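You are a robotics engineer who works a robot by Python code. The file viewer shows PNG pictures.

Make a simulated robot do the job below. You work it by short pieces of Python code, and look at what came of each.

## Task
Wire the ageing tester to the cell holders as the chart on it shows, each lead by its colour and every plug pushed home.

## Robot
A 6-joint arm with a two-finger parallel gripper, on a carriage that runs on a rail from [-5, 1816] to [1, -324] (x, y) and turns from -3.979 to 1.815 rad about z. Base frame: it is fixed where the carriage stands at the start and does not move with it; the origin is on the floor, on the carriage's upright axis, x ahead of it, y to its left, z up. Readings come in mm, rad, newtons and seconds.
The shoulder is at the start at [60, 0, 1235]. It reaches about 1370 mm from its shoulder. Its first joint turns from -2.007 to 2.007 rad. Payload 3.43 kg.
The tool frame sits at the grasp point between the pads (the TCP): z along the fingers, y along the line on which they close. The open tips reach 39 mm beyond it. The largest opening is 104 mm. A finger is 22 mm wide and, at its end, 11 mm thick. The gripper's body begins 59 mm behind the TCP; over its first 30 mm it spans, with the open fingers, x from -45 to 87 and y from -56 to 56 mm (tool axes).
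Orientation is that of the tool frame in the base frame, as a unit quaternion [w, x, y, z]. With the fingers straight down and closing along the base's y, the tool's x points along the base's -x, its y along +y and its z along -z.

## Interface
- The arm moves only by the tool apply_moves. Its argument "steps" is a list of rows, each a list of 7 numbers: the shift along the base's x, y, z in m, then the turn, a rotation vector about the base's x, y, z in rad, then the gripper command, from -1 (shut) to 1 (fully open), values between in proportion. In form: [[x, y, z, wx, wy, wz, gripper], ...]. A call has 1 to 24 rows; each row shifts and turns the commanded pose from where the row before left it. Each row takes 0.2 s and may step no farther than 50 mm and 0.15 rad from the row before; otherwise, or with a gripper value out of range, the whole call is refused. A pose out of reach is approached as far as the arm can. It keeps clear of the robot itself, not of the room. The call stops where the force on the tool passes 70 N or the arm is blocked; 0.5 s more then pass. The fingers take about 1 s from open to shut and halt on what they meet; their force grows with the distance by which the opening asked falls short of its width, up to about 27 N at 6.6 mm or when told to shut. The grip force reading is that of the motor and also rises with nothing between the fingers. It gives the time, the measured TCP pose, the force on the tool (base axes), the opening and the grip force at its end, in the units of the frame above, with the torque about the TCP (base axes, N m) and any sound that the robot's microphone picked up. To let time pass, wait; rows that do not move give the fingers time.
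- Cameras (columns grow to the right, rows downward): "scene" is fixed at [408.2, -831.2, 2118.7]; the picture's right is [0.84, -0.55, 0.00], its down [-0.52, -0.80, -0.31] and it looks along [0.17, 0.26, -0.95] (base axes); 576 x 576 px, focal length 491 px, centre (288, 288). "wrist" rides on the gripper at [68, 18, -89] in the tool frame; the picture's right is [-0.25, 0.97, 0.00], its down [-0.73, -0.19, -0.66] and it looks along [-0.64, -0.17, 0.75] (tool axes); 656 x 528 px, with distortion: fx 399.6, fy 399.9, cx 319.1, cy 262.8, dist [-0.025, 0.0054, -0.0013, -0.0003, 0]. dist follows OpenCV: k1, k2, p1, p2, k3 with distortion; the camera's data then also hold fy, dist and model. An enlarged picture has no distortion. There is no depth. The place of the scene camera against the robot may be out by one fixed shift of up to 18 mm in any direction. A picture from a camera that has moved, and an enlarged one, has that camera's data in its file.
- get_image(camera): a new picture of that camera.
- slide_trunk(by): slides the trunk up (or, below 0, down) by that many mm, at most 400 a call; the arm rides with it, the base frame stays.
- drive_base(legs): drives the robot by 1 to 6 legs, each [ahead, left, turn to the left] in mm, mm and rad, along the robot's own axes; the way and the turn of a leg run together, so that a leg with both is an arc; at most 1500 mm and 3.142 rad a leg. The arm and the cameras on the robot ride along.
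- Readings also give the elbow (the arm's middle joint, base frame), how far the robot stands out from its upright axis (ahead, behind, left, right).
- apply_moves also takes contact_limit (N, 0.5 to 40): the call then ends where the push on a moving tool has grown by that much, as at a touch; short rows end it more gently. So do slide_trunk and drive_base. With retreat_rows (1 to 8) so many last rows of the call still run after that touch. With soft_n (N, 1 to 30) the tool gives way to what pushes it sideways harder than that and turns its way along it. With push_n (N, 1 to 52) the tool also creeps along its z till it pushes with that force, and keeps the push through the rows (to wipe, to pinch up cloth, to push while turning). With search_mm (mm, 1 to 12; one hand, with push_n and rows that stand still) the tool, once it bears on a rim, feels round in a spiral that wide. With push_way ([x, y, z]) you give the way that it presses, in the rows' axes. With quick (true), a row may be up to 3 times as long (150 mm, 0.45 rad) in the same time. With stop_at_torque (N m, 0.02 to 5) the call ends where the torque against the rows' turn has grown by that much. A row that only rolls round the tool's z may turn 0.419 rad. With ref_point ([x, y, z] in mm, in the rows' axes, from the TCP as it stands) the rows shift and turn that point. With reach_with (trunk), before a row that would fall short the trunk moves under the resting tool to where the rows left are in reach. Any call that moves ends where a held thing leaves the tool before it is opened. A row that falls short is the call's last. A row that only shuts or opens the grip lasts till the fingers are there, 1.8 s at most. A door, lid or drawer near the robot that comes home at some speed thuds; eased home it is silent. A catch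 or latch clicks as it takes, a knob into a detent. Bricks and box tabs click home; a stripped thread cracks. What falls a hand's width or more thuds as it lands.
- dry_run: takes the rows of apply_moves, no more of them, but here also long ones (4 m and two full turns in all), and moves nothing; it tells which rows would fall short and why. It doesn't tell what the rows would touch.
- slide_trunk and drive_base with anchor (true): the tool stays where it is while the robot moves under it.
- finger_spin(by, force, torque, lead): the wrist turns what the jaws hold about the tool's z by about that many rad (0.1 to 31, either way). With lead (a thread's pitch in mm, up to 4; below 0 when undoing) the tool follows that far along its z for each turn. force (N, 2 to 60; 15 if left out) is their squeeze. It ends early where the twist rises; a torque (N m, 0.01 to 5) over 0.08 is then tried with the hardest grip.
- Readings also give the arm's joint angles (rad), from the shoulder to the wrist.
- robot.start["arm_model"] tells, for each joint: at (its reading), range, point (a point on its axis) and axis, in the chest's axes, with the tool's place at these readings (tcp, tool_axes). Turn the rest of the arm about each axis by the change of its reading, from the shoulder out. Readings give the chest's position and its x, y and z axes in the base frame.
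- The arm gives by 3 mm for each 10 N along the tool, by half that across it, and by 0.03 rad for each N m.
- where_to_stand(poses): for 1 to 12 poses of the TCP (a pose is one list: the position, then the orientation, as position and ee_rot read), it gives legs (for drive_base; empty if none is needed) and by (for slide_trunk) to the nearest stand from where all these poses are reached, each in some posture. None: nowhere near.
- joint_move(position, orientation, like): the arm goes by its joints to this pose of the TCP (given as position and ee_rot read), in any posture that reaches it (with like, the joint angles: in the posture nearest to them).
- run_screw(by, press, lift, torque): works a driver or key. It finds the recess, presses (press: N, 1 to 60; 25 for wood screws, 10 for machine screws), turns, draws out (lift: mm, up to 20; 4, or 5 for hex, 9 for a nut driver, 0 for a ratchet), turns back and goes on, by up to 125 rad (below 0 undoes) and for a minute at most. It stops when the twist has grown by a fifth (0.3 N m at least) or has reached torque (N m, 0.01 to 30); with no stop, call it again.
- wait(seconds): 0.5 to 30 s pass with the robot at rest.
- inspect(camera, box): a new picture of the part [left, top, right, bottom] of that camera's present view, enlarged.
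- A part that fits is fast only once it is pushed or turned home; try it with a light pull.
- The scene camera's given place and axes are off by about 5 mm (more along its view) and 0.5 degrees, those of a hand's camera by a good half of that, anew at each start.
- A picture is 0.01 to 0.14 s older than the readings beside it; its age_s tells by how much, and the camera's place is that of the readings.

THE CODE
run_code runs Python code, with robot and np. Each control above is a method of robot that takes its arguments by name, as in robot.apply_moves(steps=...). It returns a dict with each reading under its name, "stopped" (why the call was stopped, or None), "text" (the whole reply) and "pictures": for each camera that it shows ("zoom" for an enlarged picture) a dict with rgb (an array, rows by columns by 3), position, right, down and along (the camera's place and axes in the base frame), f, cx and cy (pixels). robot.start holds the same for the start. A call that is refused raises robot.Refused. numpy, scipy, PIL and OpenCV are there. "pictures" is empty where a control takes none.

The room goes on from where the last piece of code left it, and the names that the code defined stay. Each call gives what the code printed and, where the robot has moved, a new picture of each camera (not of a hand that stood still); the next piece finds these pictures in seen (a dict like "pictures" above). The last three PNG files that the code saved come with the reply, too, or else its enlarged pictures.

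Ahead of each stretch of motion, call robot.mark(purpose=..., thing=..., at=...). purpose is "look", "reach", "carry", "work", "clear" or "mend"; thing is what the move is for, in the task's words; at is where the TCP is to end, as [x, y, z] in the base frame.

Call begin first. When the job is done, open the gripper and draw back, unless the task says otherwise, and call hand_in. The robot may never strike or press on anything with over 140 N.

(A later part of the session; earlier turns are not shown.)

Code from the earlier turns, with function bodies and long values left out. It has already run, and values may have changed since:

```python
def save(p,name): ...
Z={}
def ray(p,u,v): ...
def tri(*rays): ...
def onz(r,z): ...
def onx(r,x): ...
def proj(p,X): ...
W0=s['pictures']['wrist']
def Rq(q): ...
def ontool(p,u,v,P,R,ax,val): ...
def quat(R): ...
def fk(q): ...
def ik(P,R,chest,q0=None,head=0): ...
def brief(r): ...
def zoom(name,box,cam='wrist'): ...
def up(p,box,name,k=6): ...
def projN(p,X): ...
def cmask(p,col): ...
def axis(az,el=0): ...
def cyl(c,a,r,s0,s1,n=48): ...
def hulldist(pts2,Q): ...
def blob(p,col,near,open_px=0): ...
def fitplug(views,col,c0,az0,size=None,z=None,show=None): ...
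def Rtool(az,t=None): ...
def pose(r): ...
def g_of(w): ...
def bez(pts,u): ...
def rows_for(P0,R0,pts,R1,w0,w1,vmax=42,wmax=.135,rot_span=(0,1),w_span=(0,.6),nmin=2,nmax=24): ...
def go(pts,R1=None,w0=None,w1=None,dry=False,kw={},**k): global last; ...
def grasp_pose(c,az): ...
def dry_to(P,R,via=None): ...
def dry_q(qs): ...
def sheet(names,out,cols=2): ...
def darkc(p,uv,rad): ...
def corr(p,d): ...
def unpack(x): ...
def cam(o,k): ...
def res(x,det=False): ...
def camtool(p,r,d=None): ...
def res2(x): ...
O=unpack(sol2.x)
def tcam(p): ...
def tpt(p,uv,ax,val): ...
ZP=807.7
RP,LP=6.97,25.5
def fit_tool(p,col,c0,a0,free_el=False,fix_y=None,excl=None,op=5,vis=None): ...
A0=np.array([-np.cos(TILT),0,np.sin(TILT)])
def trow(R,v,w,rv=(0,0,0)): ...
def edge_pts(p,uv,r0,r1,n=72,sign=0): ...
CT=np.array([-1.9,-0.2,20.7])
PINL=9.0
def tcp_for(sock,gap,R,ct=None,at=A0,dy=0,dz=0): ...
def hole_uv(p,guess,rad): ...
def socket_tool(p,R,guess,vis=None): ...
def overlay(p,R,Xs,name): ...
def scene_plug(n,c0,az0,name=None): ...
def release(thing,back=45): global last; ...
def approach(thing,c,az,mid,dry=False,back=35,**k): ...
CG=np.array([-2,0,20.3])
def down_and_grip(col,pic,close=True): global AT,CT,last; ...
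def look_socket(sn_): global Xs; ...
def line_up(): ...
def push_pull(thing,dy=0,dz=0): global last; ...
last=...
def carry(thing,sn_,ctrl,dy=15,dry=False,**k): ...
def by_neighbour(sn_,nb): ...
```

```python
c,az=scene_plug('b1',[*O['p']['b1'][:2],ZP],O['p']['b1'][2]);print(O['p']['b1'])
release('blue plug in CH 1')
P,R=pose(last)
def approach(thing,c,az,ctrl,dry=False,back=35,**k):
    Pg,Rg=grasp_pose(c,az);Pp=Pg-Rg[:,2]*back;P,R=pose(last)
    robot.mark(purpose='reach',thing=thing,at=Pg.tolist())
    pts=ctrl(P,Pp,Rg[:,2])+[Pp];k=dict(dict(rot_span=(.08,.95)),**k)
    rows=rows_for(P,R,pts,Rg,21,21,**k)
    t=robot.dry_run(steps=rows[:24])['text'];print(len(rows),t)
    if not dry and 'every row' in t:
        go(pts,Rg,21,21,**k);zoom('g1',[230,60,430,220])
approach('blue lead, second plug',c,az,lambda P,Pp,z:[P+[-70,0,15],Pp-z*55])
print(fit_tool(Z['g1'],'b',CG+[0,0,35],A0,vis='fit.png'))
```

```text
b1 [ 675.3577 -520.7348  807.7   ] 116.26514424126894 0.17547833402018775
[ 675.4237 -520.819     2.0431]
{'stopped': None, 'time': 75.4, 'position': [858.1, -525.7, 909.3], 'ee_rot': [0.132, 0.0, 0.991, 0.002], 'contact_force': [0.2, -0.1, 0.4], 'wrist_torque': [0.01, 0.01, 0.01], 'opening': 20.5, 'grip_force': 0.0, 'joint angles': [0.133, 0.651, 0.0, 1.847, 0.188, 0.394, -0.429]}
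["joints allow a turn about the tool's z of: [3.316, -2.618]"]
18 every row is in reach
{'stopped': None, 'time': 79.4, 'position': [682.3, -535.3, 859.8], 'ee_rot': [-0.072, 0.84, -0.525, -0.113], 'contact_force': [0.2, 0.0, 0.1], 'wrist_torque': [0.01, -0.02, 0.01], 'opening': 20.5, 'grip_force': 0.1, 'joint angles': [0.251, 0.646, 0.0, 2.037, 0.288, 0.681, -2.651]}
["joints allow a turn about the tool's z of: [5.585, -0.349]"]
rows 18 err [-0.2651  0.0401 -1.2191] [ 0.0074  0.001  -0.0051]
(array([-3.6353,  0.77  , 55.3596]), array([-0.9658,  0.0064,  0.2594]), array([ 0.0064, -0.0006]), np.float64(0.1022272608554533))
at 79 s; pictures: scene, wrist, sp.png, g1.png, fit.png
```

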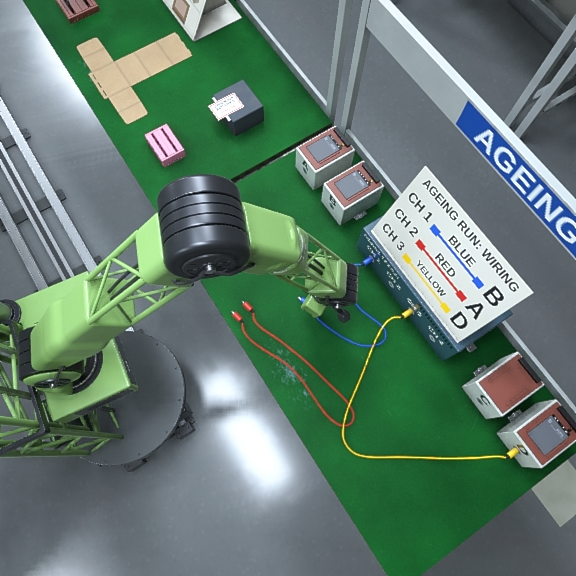

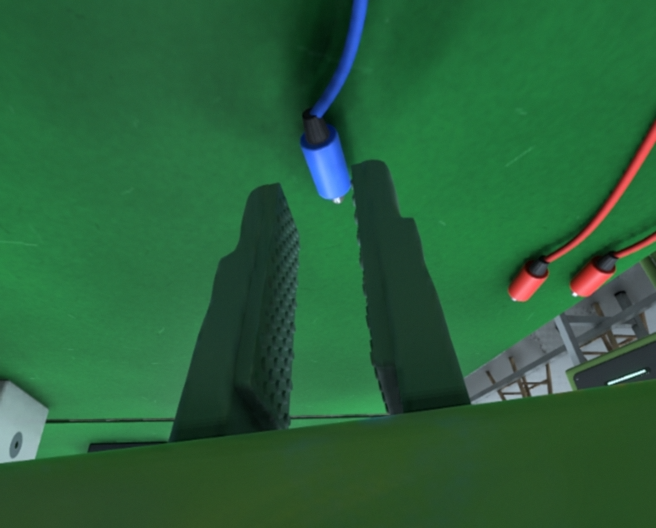

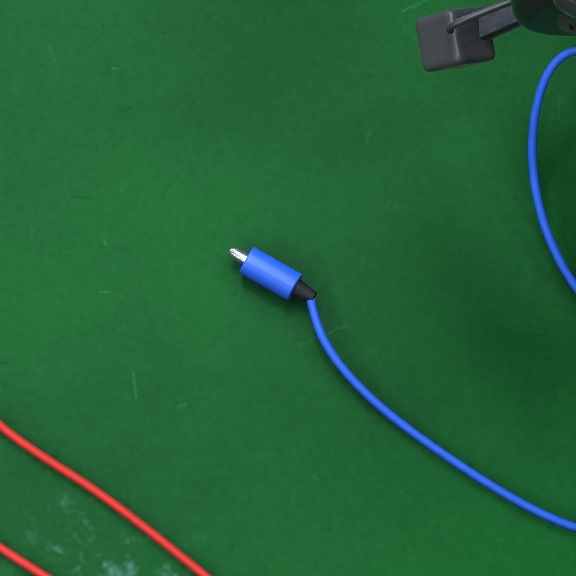

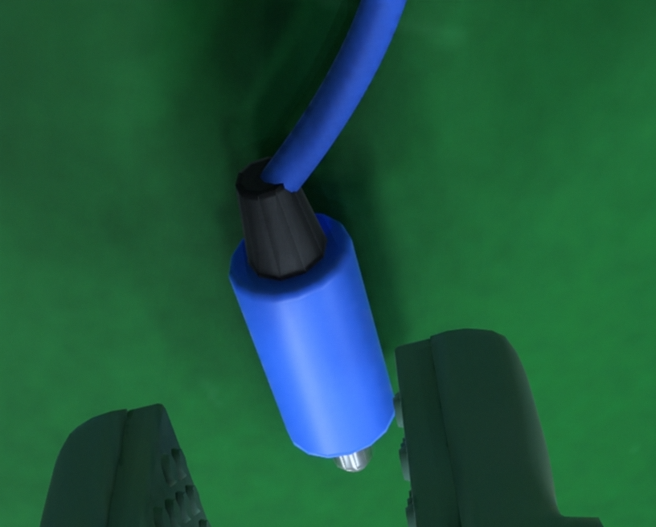

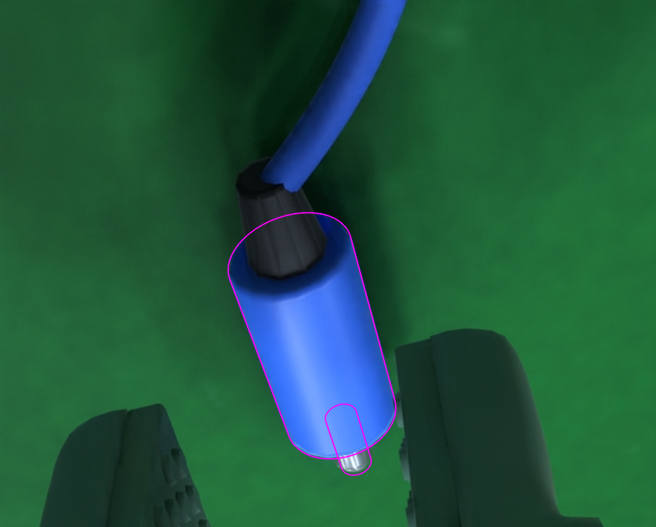

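```python
CG=np.array([-2,0,20.6]);down_and_grip('b',Z['g1']);CT[1]=-0.2
```

```text
plug in tool [-3.6353  0.77   55.3596] [ 0.0064 -0.0006] 0.10222726092750133
{'stopped': None, 'time': 81.6, 'position': [677.7, -527.2, 826.0], 'ee_rot': [-0.072, 0.84, -0.526, -0.114], 'contact_force': [0.4, -0.5, 0.1], 'wrist_torque': [0.0, 0.0, -0.03], 'opening': 20.5, 'grip_force': 0.0, 'joint angles': [0.241, 0.682, 0.0, 2.068, 0.319, 0.614, -2.677]}
["joints allow a turn about the tool's z of: [5.585, -0.349]"]
before closing [-2.869   0.4763 21.3774] [ 0.0102 -0.0003] 0.06935965495927418
{'stopped': None, 'time': 82.1, 'position': [677.5, -526.9, 826.4], 'ee_rot': [-0.072, 0.84, -0.526, -0.109], 'contact_force': [0.0, 0.3, 0.9], 'wrist_torque': [0.02, 0.0, -0.05], 'opening': 14.0, 'grip_force': 26.5, 'joint angles': [0.239, 0.681, 0.0, 2.072, 0.321, 0.604, -2.681]}
['mean force: [0.04, 0.01, 0.28]', "joints allow a turn about the tool's z of: [5.585, -0.349]"]
at 82 s; pictures: scene, wrist, pre.png, held.png, cmp.png
```

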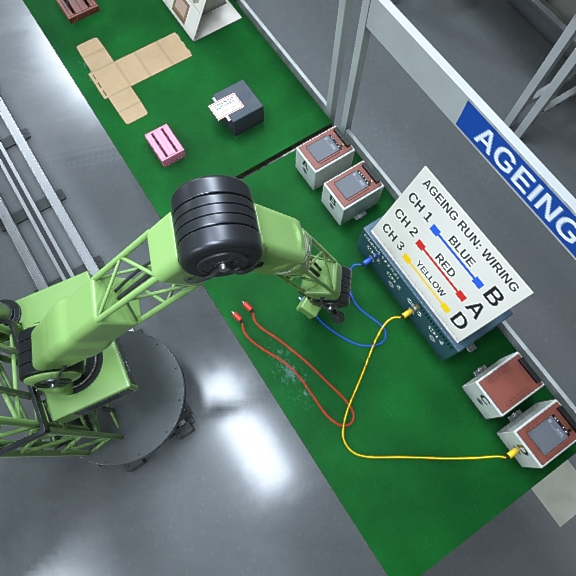

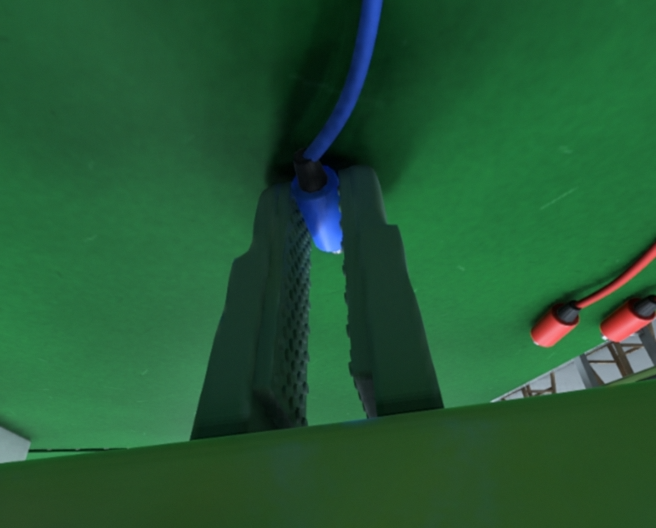

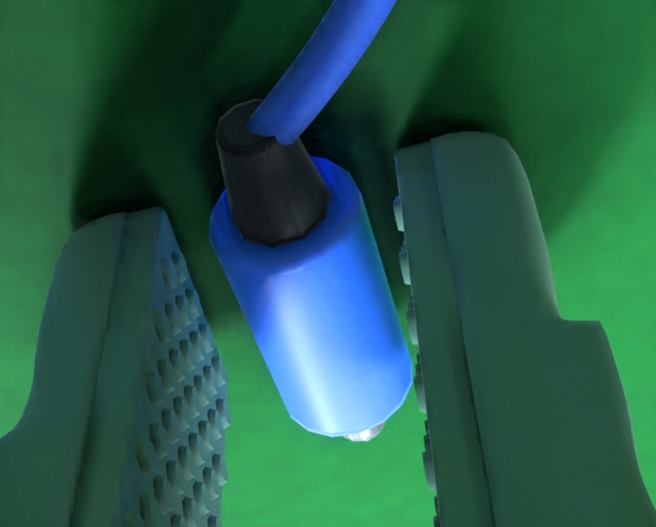

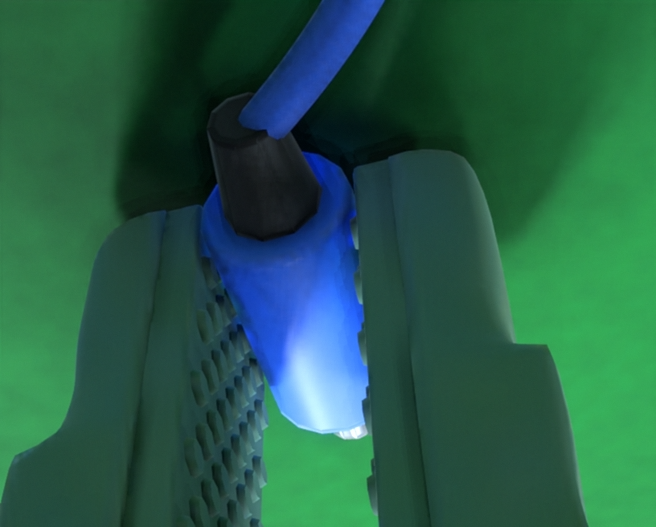

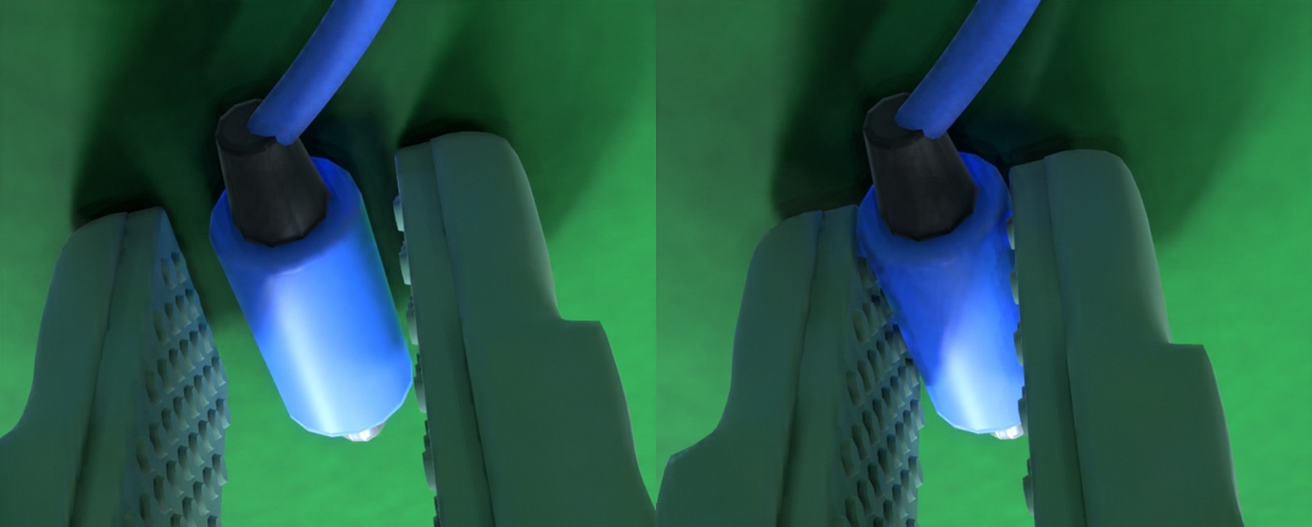

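```python
def held_fit(name,col):
    ex=lambda Q:((Q[:,0]>340+(Q[:,1]-170)*0.055)&(Q[:,1]>178))|((Q[:,0]<275)&(Q[:,1]>255)&(Q[:,1]<375))|((Q[:,1]<195)&(Q[:,0]>215)&(Q[:,0]<305))
    return fit_tool(Z[name],col,CT,A0,fix_y=-0.2,excl=ex,vis='fit.png')
print(CT,held_fit('w7','y'));o=held_fit('held','b');print(o)
CT=(CT+[0.2,0,0.3]+o[0])/2 if np.linalg.norm(o[0]-CT)<2 else CT;print(CT)
carry('blue lead, second plug to holder B','B',lambda P,T:[P+[0,0,85],T+[-70,-15,40]],rot_span=(.14,.97))
```

```text
[-2.869  -0.2    21.3774] (array([-2.4764, -0.4272, 21.4849]), array([-0.9659, -0.0106,  0.2589]), array([-0.0106, -0.0001]), np.float64(0.05367007105484422))
(array([-2.273 , -0.2917, 21.4955]), array([-0.9658,  0.0072,  0.2593]), array([ 0.0072, -0.0005]), np.float64(0.12396777441471883))
[-2.471  -0.2459 21.5865]
19 every row is in reach
[[678.0, -527.0, 826.0], [681.0, -518.0, 854.0], [689.0, -496.0, 874.0], [703.0, -464.0, 888.0], [721.0, -427.0, 894.0], [742.0, -389.0, 895.0], [765.0, -355.0, 891.0], [791.0, -330.0, 882.0], [817.0, -316.0, 869.0]]
{'stopped': None, 'time': 86.3, 'position': [816.6, -314.4, 868.2], 'ee_rot': [0.13, -0.004, 0.992, 0.002], 'contact_force': [0.1, 0.2, 0.8], 'wrist_torque': [-0.04, -0.01, 0.0], 'opening': 14.0, 'grip_force': 26.6, 'joint angles': [-0.147, 0.637, 0.0, 2.023, -0.003, 0.222, 0.012]}
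["joints allow a turn about the tool's z of: [2.967, -2.967]"]
rows 19 err [-0.1324  1.7807 -0.3373] [0.0029 0.0012 0.0084]
ring fit [-0.0691  0.0458 11.1234] 50 on prior plane [-66.2685 -16.3186  41.4889]
guess [-66.3058 -17.7251  41.3031] socket [-65.9893 -16.2505  41.2243] [ 891.1177 -329.9547  845.3248]
at 86 s; pictures: scene, wrist, s.png, cmp.png, sock.png
```

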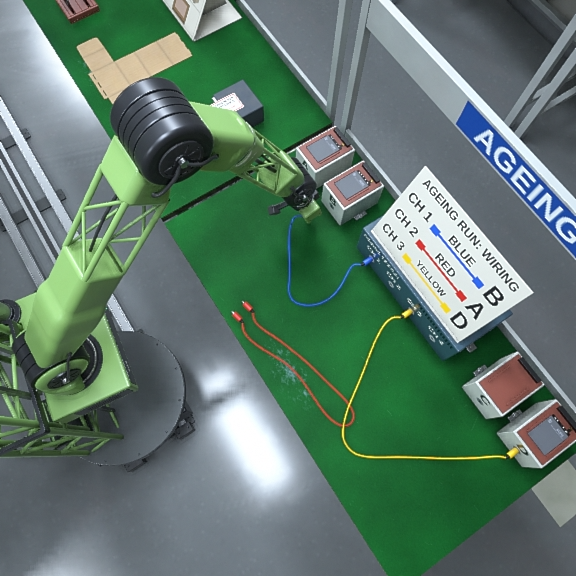

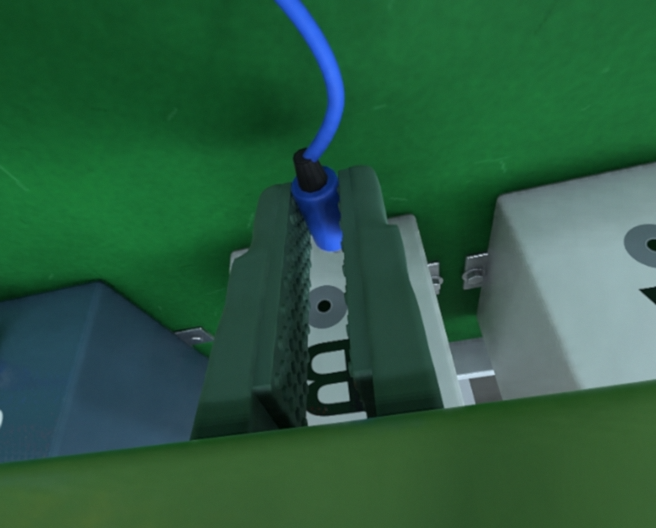

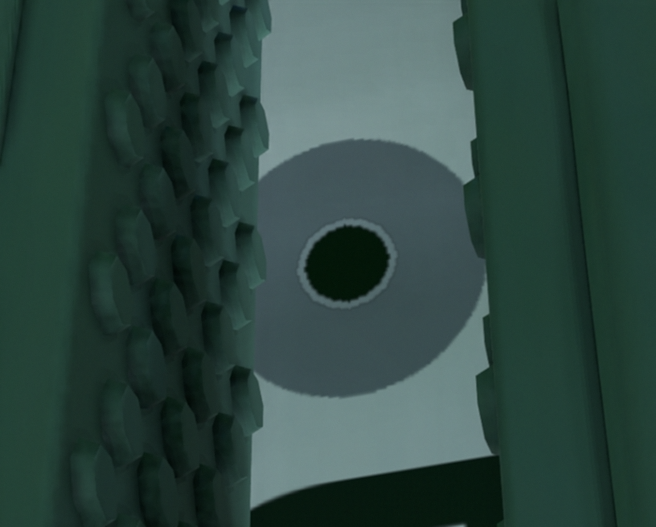

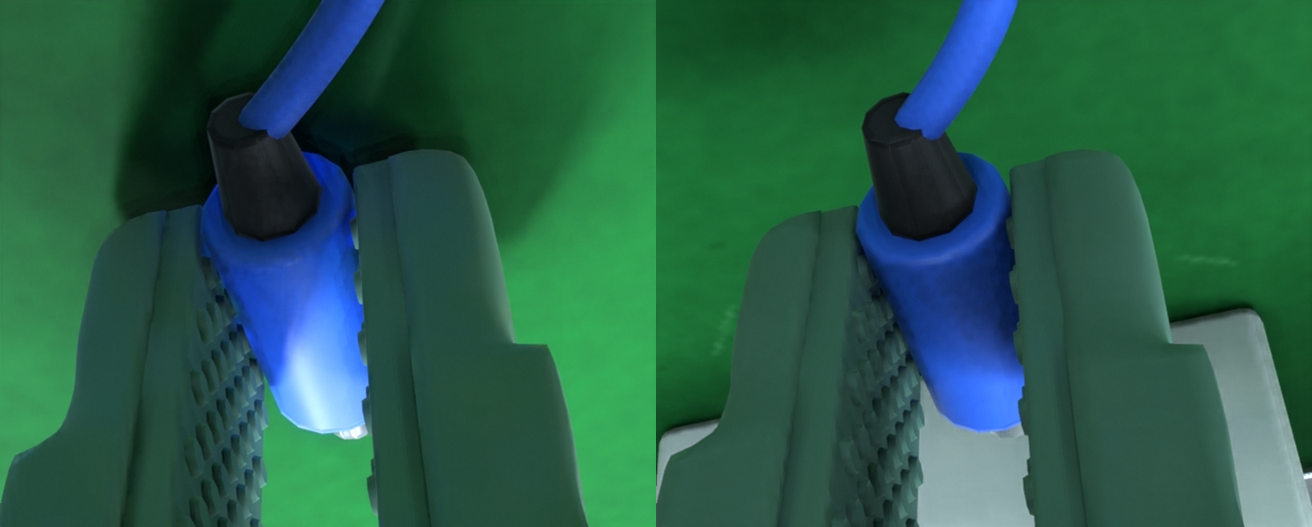

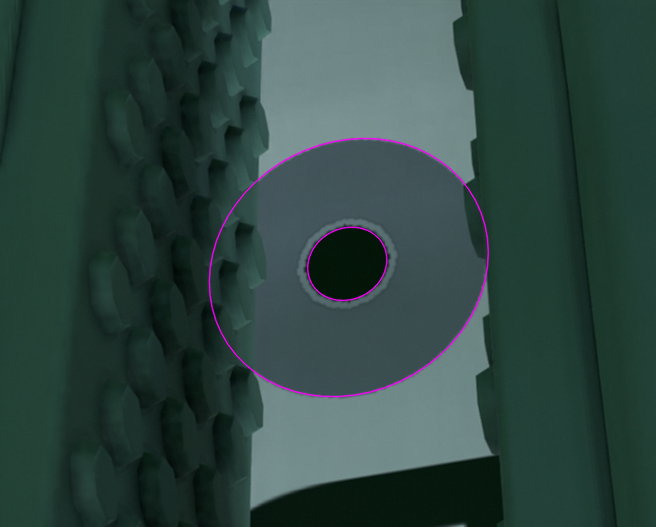

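```python
line_up()
```

```text
[ 44.8172 -15.6189  -2.6283]
{'stopped': None, 'time': 87.9, 'position': [858.5, -330.7, 866.0], 'ee_rot': [0.129, -0.004, 0.992, 0.001], 'contact_force': [0.4, 0.2, -0.3], 'wrist_torque': [-0.01, 0.01, 0.03], 'opening': 14.0, 'grip_force': 27.3, 'joint angles': [-0.126, 0.675, 0.0, 1.929, 0.019, 0.278, -0.03]}
["joints allow a turn about the tool's z of: [2.967, -2.967]"]
rows 6 err [ 1.0828 -0.6811  0.4283] [-0.002   0.002  -0.0003]
at 88 s; pictures: scene, wrist, lu.png, ov.png
```

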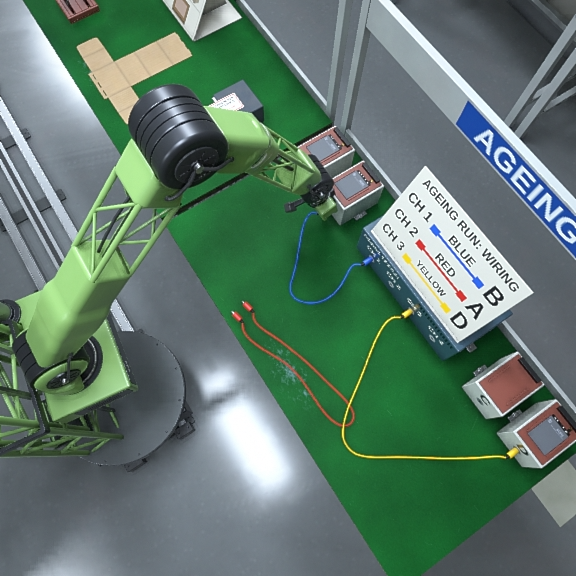

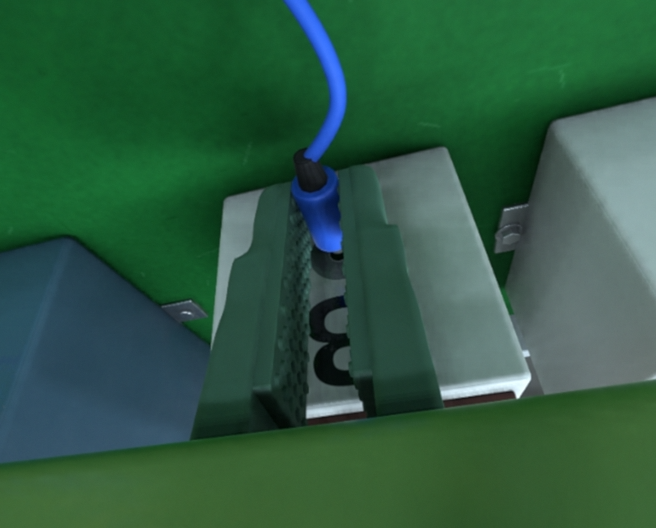

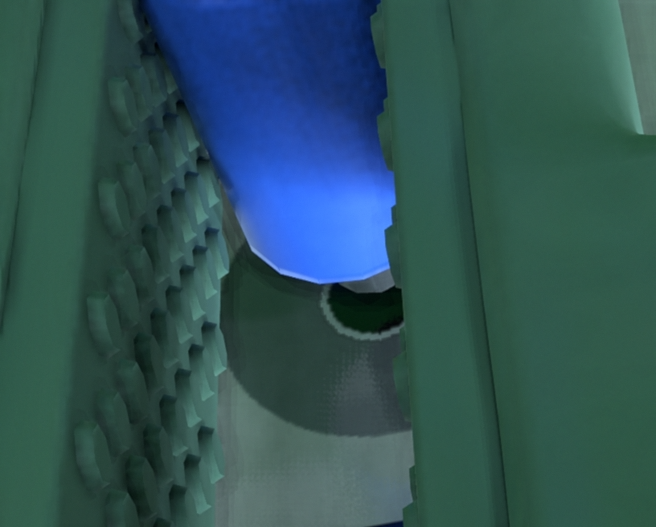

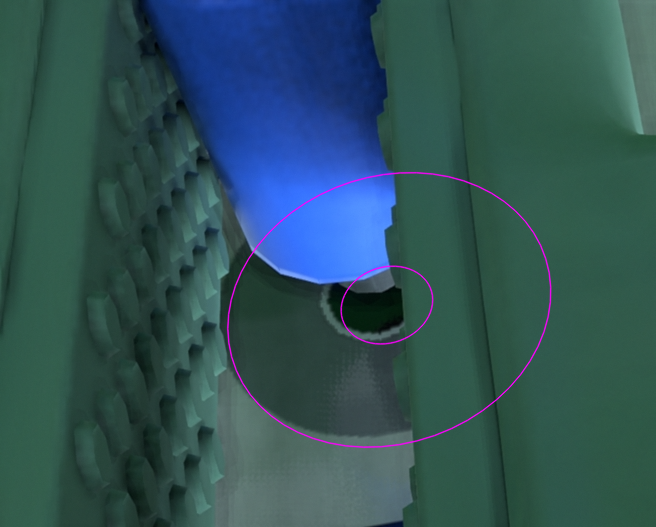

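```python
def offs(du,dv,gap=3.6):
    P,R=pose(last);TIP=CT+A0*(LP/2+PINL);q=tcam(Z['lu']);uv=projN(q,TIP+4*A0)+[du,dv]
    o,d=ray(q,*uv);n=R.T@[1.,0,0];X=o+d*((TIP+gap*n-o)@n)/(d@n);D=R@(X-TIP);print(D);return D
D=offs(-12,-10)
push_pull('push the blue plug home in holder B',float(D[1]),float(D[2]))
```

```text
[ 3.6    -0.6462 -0.7353]
{'stopped': None, 'time': 90.2, 'position': [871.1, -332.0, 863.7], 'ee_rot': [0.129, -0.004, 0.992, 0.002], 'contact_force': [-9.7, 0.6, 1.2], 'wrist_torque': [-0.01, 0.12, -0.03], 'opening': 14.0, 'grip_force': 27.6, 'joint angles': [-0.124, 0.689, 0.0, 1.895, 0.03, 0.3, -0.044]}
["joints allow a turn about the tool's z of: [2.967, -2.967]", 'heard: snap']
[12.6 -1.3 -2.3]
{'stopped': None, 'time': 91.1, 'position': [870.9, -332.0, 863.4], 'ee_rot': [0.135, -0.003, 0.991, 0.003], 'contact_force': [5.9, 1.8, 0.7], 'wrist_torque': [0.01, -0.12, 0.05], 'opening': 14.0, 'grip_force': 27.0, 'joint angles': [-0.124, 0.686, 0.0, 1.904, 0.033, 0.283, -0.045]}
['mean force: [3.95, 0.67, -0.08]', "joints allow a turn about the tool's z of: [2.967, -2.967]"]
pull 3.8823529411764706 [-0.2  0.  -0.3]
at 91 s; pictures: scene, wrist, ov1.png, in.png, ov2.png
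```

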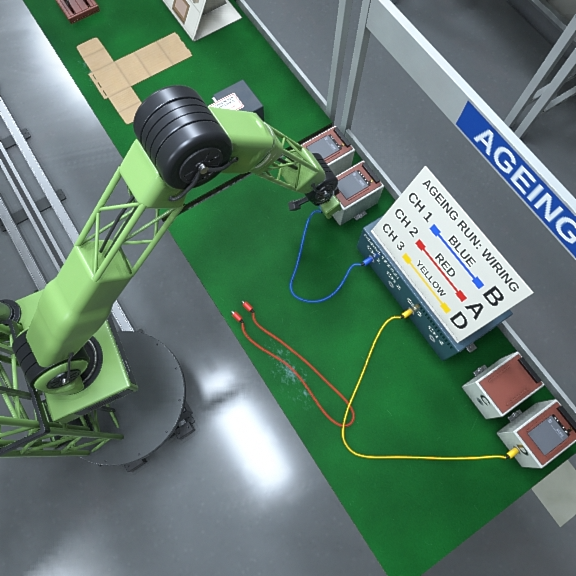

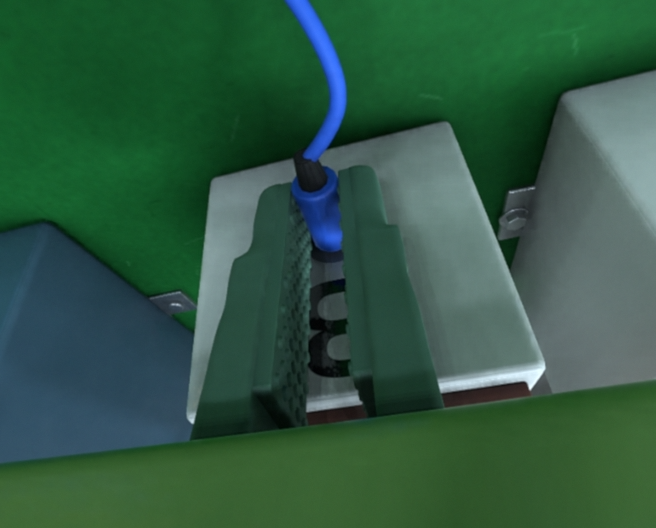

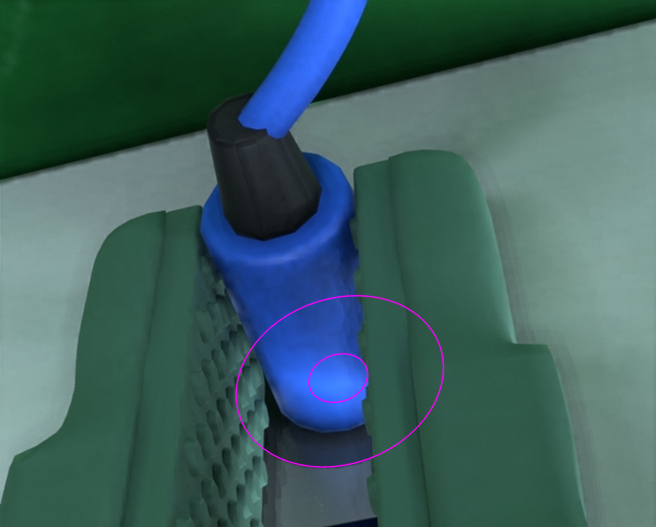

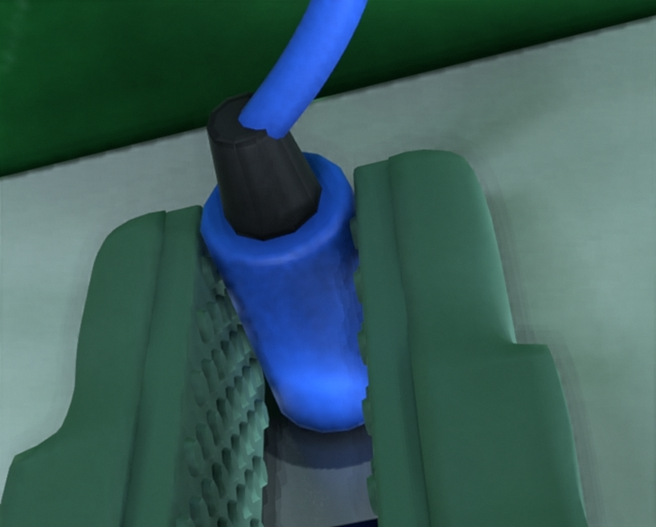

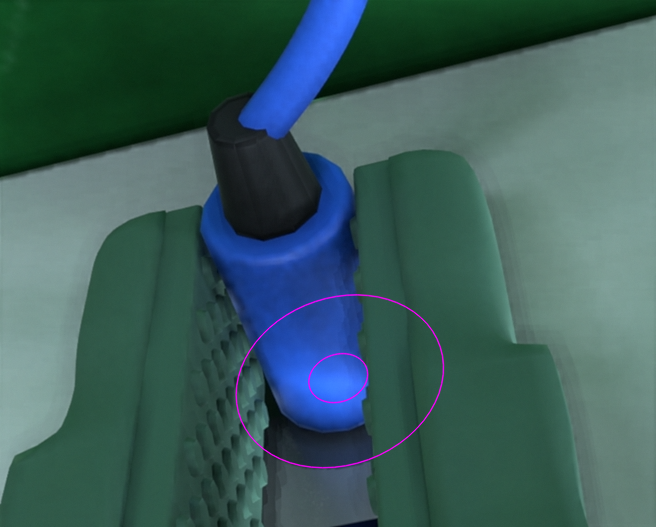

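```python
c1,az1=scene_plug('r1',[*O['p']['r1'][:2],ZP],O['p']['r1'][2]);print(O['p']['r1'])
c,az=scene_plug('r2',[*O['p']['r2'][:2],ZP],O['p']['r2'][2]);print(O['p']['r2'])
release('blue plug in holder B')
approach('red lead, first plug',c,az,lambda P,Pp,z:[P+[-110,-20,20],Pp-z*70])
print(fit_tool(Z['g1'],'r',CG+[0,0,35],A0,vis='fit.png'))
```

```text
r1 [ 494.4232 -456.299   807.7   ] 102.32748925343995 0.26684127472673497
[ 494.0768 -456.1237    1.7932]
r2 [ 533.7142 -446.8478  807.7   ] 102.6446283496781 0.38768293463116976
[ 533.9412 -447.0504    1.7895]
{'stopped': None, 'time': 93.0, 'position': [858.3, -331.1, 907.6], 'ee_rot': [0.135, -0.003, 0.991, 0.003], 'contact_force': [0.6, -0.2, 0.0], 'wrist_torque': [-0.02, 0.0, 0.0], 'opening': 20.7, 'grip_force': 0.0, 'joint angles': [-0.124, 0.625, 0.0, 1.913, 0.03, 0.335, -0.042]}
["joints allow a turn about the tool's z of: [2.967, -2.967]"]
17 every row is in reach
{'stopped': None, 'time': 96.9, 'position': [537.8, -463.2, 863.1], 'ee_rot': [-0.08, 0.775, -0.62, -0.097], 'contact_force': [-0.1, -0.5, -0.1], 'wrist_torque': [-0.03, -0.04, -0.03], 'opening': 20.7, 'grip_force': 0.2, 'joint angles': [0.237, 0.52, 0.0, 2.412, 0.56, 0.405, -2.698]}
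["joints allow a turn about the tool's z of: [5.585, -0.349]"]
rows 17 err [ 0.5206 -0.4604  2.0809] [-0.0087 -0.0058  0.0001]
(array([-4.1226,  1.5306, 58.3308]), array([-0.9659, -0.0039,  0.2591]), array([-0.0039, -0.0002]), np.float64(0.07841723089220805))
at 97 s; pictures: scene, wrist, sp.png, g1.png, fit.png
```

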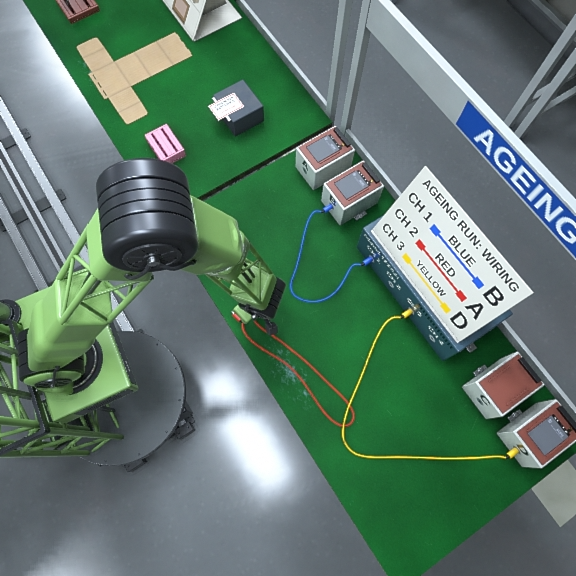

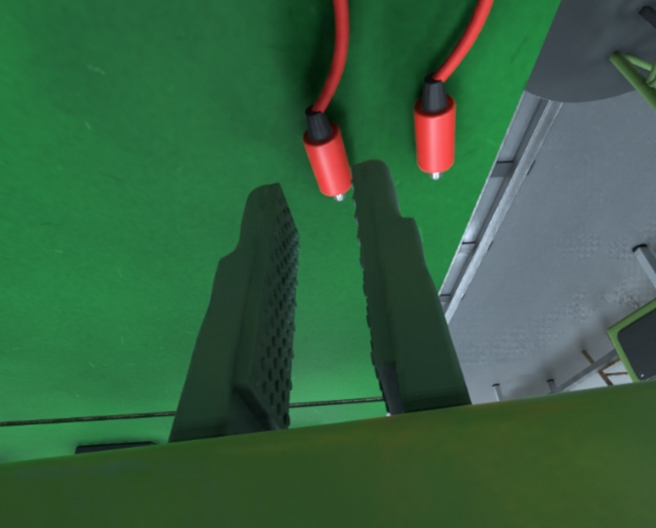

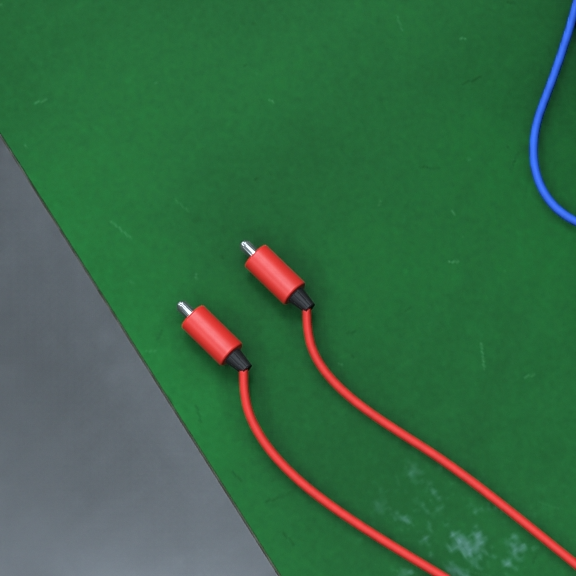

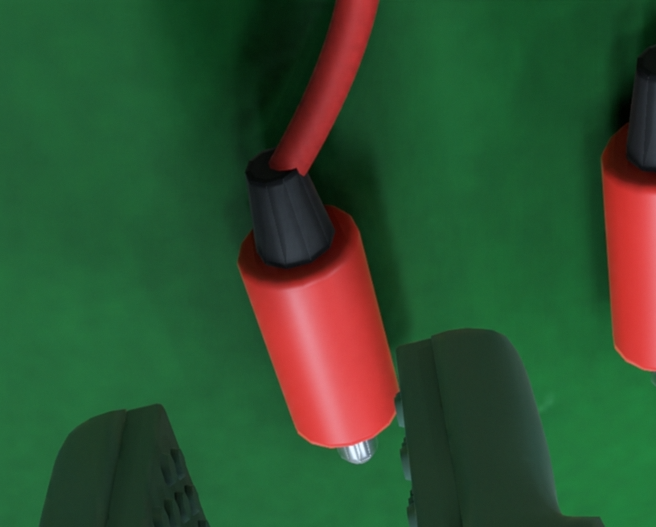

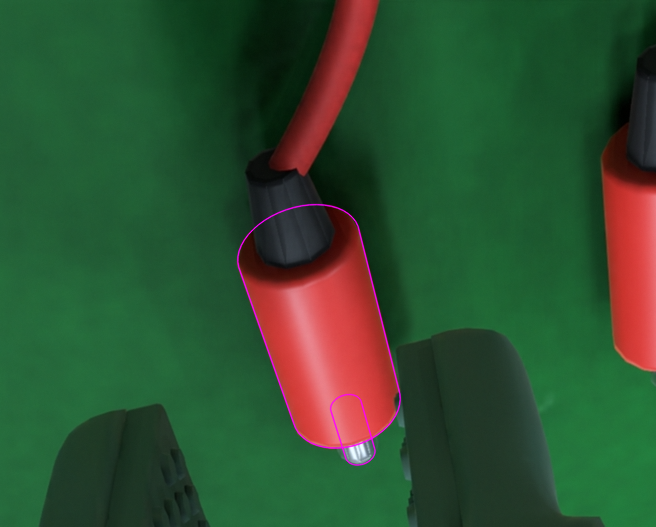

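```python
CG=np.array([-2,0,20.3]);down_and_grip('r',Z['g1']);CT[1]=-0.2;print(CT,held_fit('held','r'))
```

```text
plug in tool [-4.1226  1.5306 58.3308] [-0.0039 -0.0002] 0.0784172310682815
{'stopped': None, 'time': 99.1, 'position': [533.3, -452.8, 825.1], 'ee_rot': [-0.08, 0.774, -0.62, -0.097], 'contact_force': [-0.3, -0.2, -0.2], 'wrist_torque': [0.01, -0.01, 0.01], 'opening': 20.7, 'grip_force': 0.0, 'joint angles': [0.222, 0.581, 0.0, 2.447, 0.717, 0.326, -2.848]}
["joints allow a turn about the tool's z of: [5.76, -0.175]"]
before closing [-2.1394 -0.5277 20.3882] [-0.0018 -0.0004] 0.07250997682281098
{'stopped': None, 'time': 99.6, 'position': [533.8, -453.3, 825.7], 'ee_rot': [-0.08, 0.774, -0.62, -0.097], 'contact_force': [0.6, -0.4, 0.7], 'wrist_torque': [0.06, 0.02, 0.0], 'opening': 13.9, 'grip_force': 27.3, 'joint angles': [0.22, 0.585, 0.0, 2.447, 0.721, 0.326, -2.852]}
['mean force: [-0.17, -0.13, 1.05]', "joints allow a turn about the tool's z of: [5.76, -0.175]"]
[-2.1394 -0.2    20.3882] (array([-2.6611, -0.351 , 20.1783]), array([-0.9659, -0.004 ,  0.259 ]), array([-0.004 , -0.0002]), np.float64(0.09824950361320725))
at 100 s; pictures: scene, wrist, held.png, cmp.png, fit.png
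```

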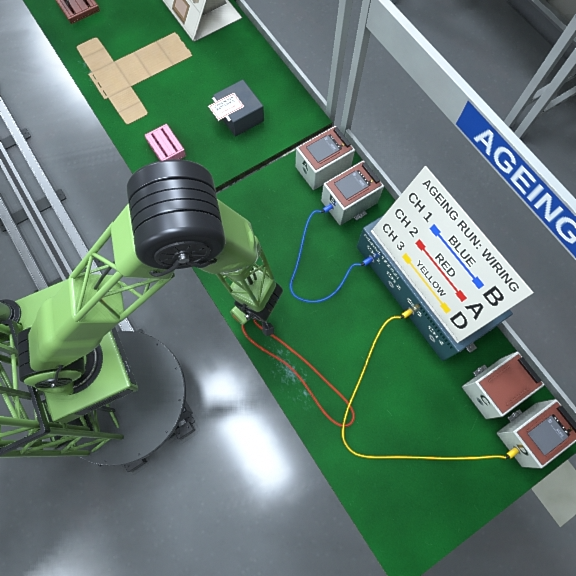

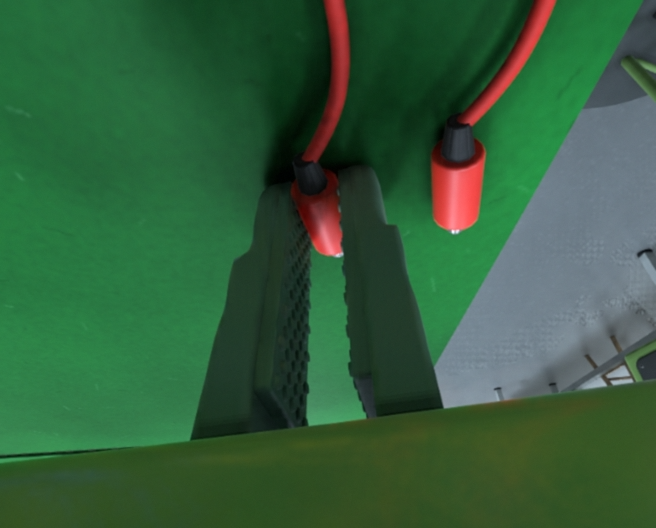

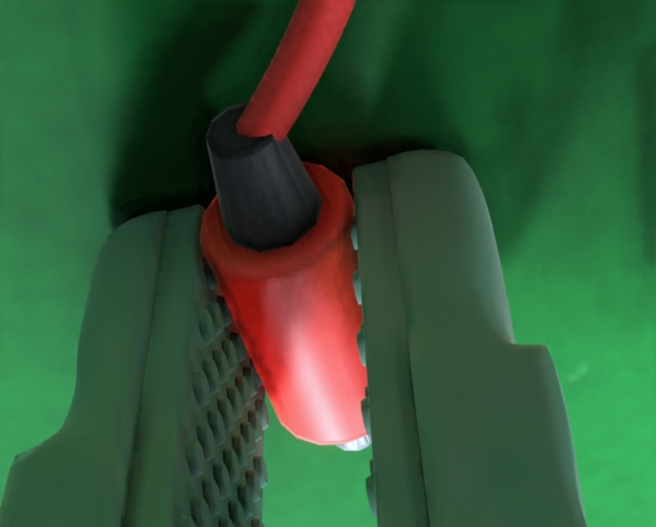

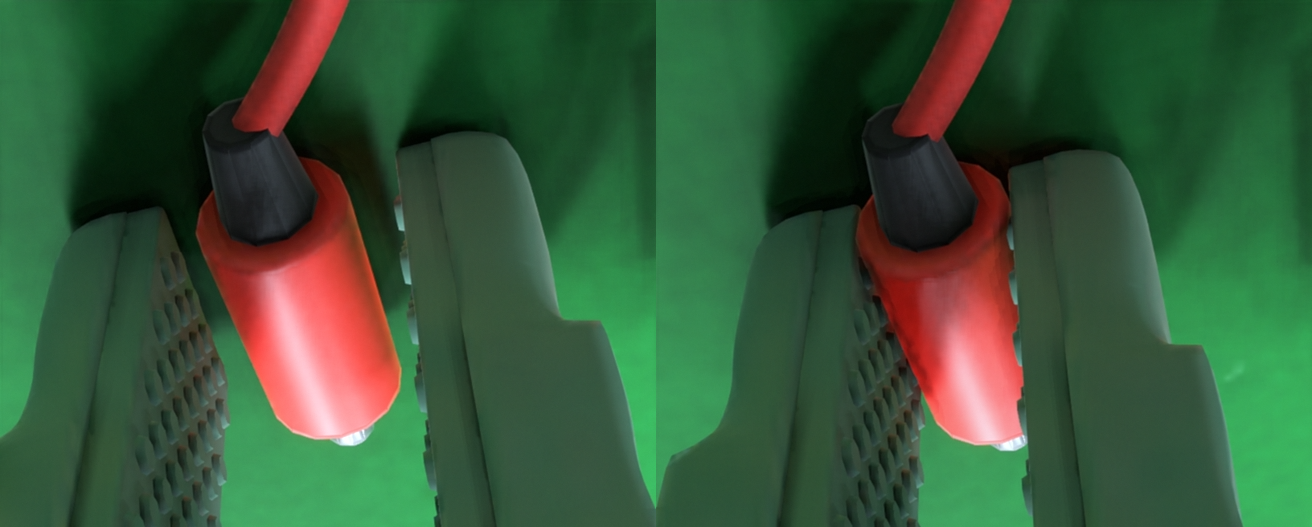

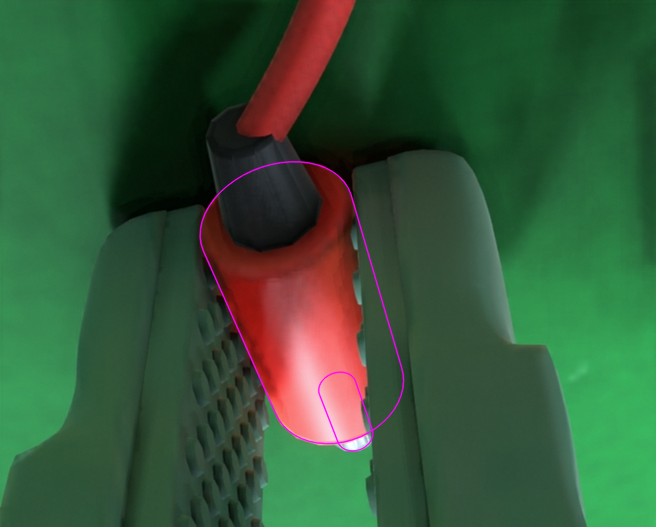

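```python
CT=np.array([-2.6,-0.25,20.15])
carry('red lead, first plug to CH 2','2',lambda P,T:[P+[0,0,110],[690,-520,960],T+[-50,15,45]],rot_span=(.1,.92))
```

```text
18 every row is in reach
[[534.0, -453.0, 826.0], [547.0, -459.0, 873.0], [579.0, -474.0, 905.0], [622.0, -496.0, 922.0], [669.0, -521.0, 928.0], [714.0, -546.0, 922.0], [755.0, -570.0, 909.0], [790.0, -589.0, 889.0], [818.0, -601.0, 867.0]]
{'stopped': None, 'time': 103.7, 'position': [818.2, -600.4, 867.7], 'ee_rot': [0.131, 0.0, 0.991, 0.003], 'contact_force': [0.5, -0.8, 0.3], 'wrist_torque': [-0.02, -0.02, -0.02], 'opening': 13.9, 'grip_force': 27.1, 'joint angles': [0.241, 0.682, 0.0, 1.904, 0.312, 0.328, -0.658]}
["joints allow a turn about the tool's z of: [3.665, -2.269]"]
rows 18 err [0.5052 0.5576 0.5773] [ 0.006  -0.0011  0.0008]
ring fit [ 0.0554  0.1411 11.0224] 63 on prior plane [-65.8039 -15.8496  40.084 ]
guess [-65.6312 -15.9986  40.7255] socket [-66.7364 -16.0747  40.961 ] [ 893.2999 -616.2832  845.3916]
at 104 s; pictures: scene, wrist, s.png, cmp.png, sock.png
```

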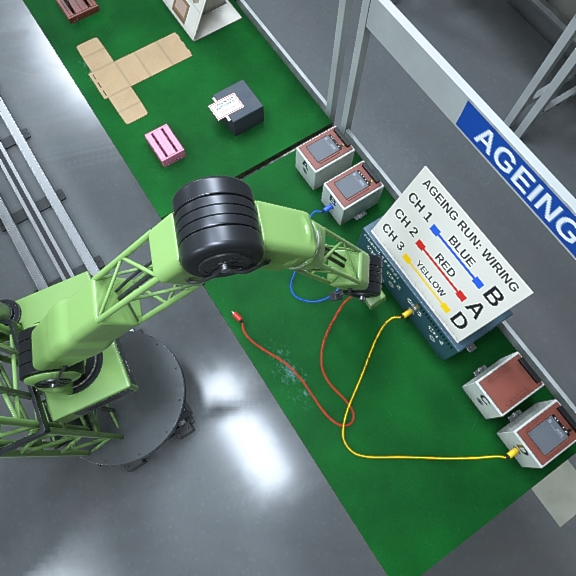

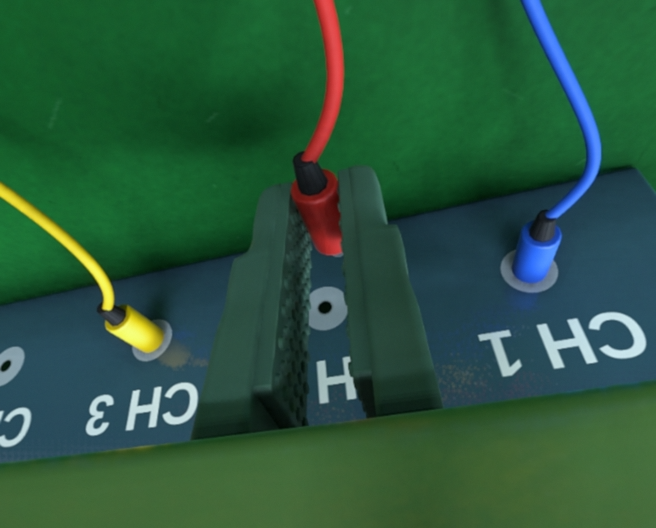

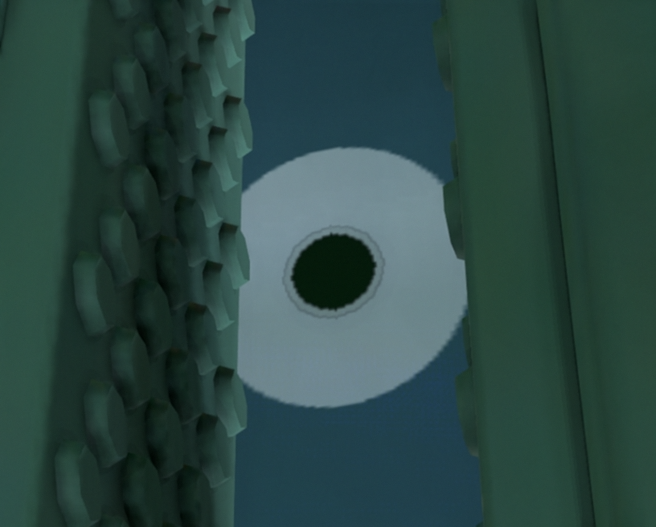

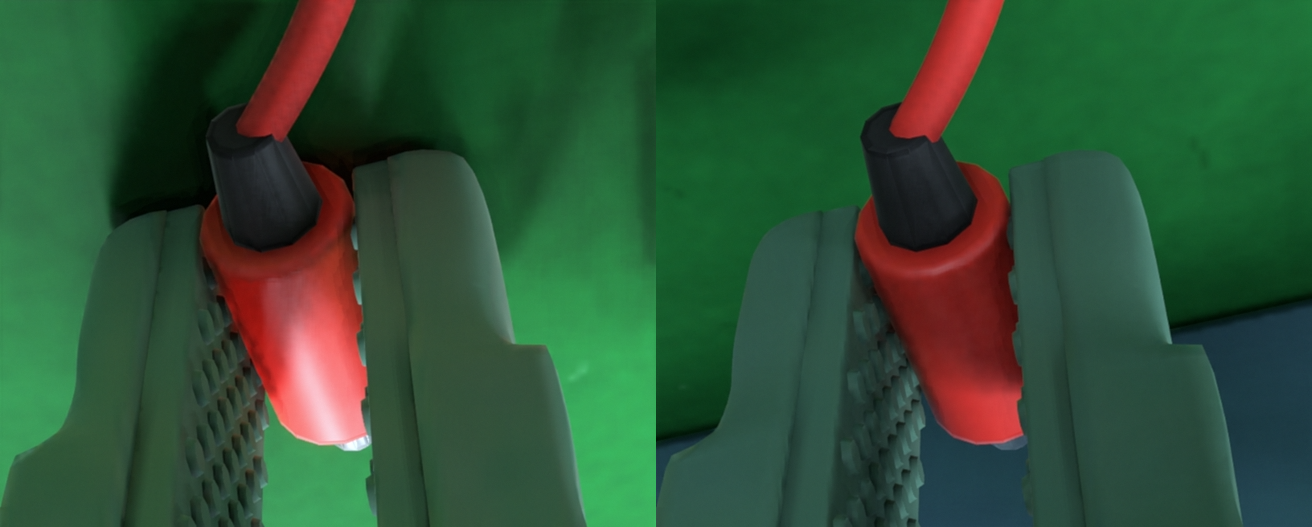

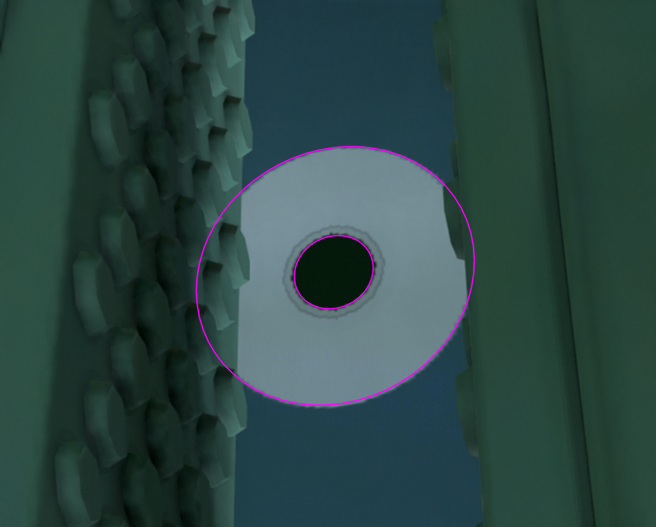

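```python
line_up()
```

```text
[ 45.6034 -15.768   -3.548 ]
{'stopped': None, 'time': 105.4, 'position': [858.9, -616.4, 862.4], 'ee_rot': [0.131, -0.001, 0.991, 0.003], 'contact_force': [-0.3, 0.3, 0.3], 'wrist_torque': [0.01, 0.01, 0.01], 'opening': 13.9, 'grip_force': 27.0, 'joint angles': [0.241, 0.728, 0.0, 1.796, 0.267, 0.387, -0.609]}
["joints allow a turn about the tool's z of: [3.491, -2.443]"]
rows 6 err [-0.9034 -0.232  -1.752 ] [-0.0003 -0.      0.002 ]
at 105 s; pictures: scene, wrist, lu.png, ov.png
```

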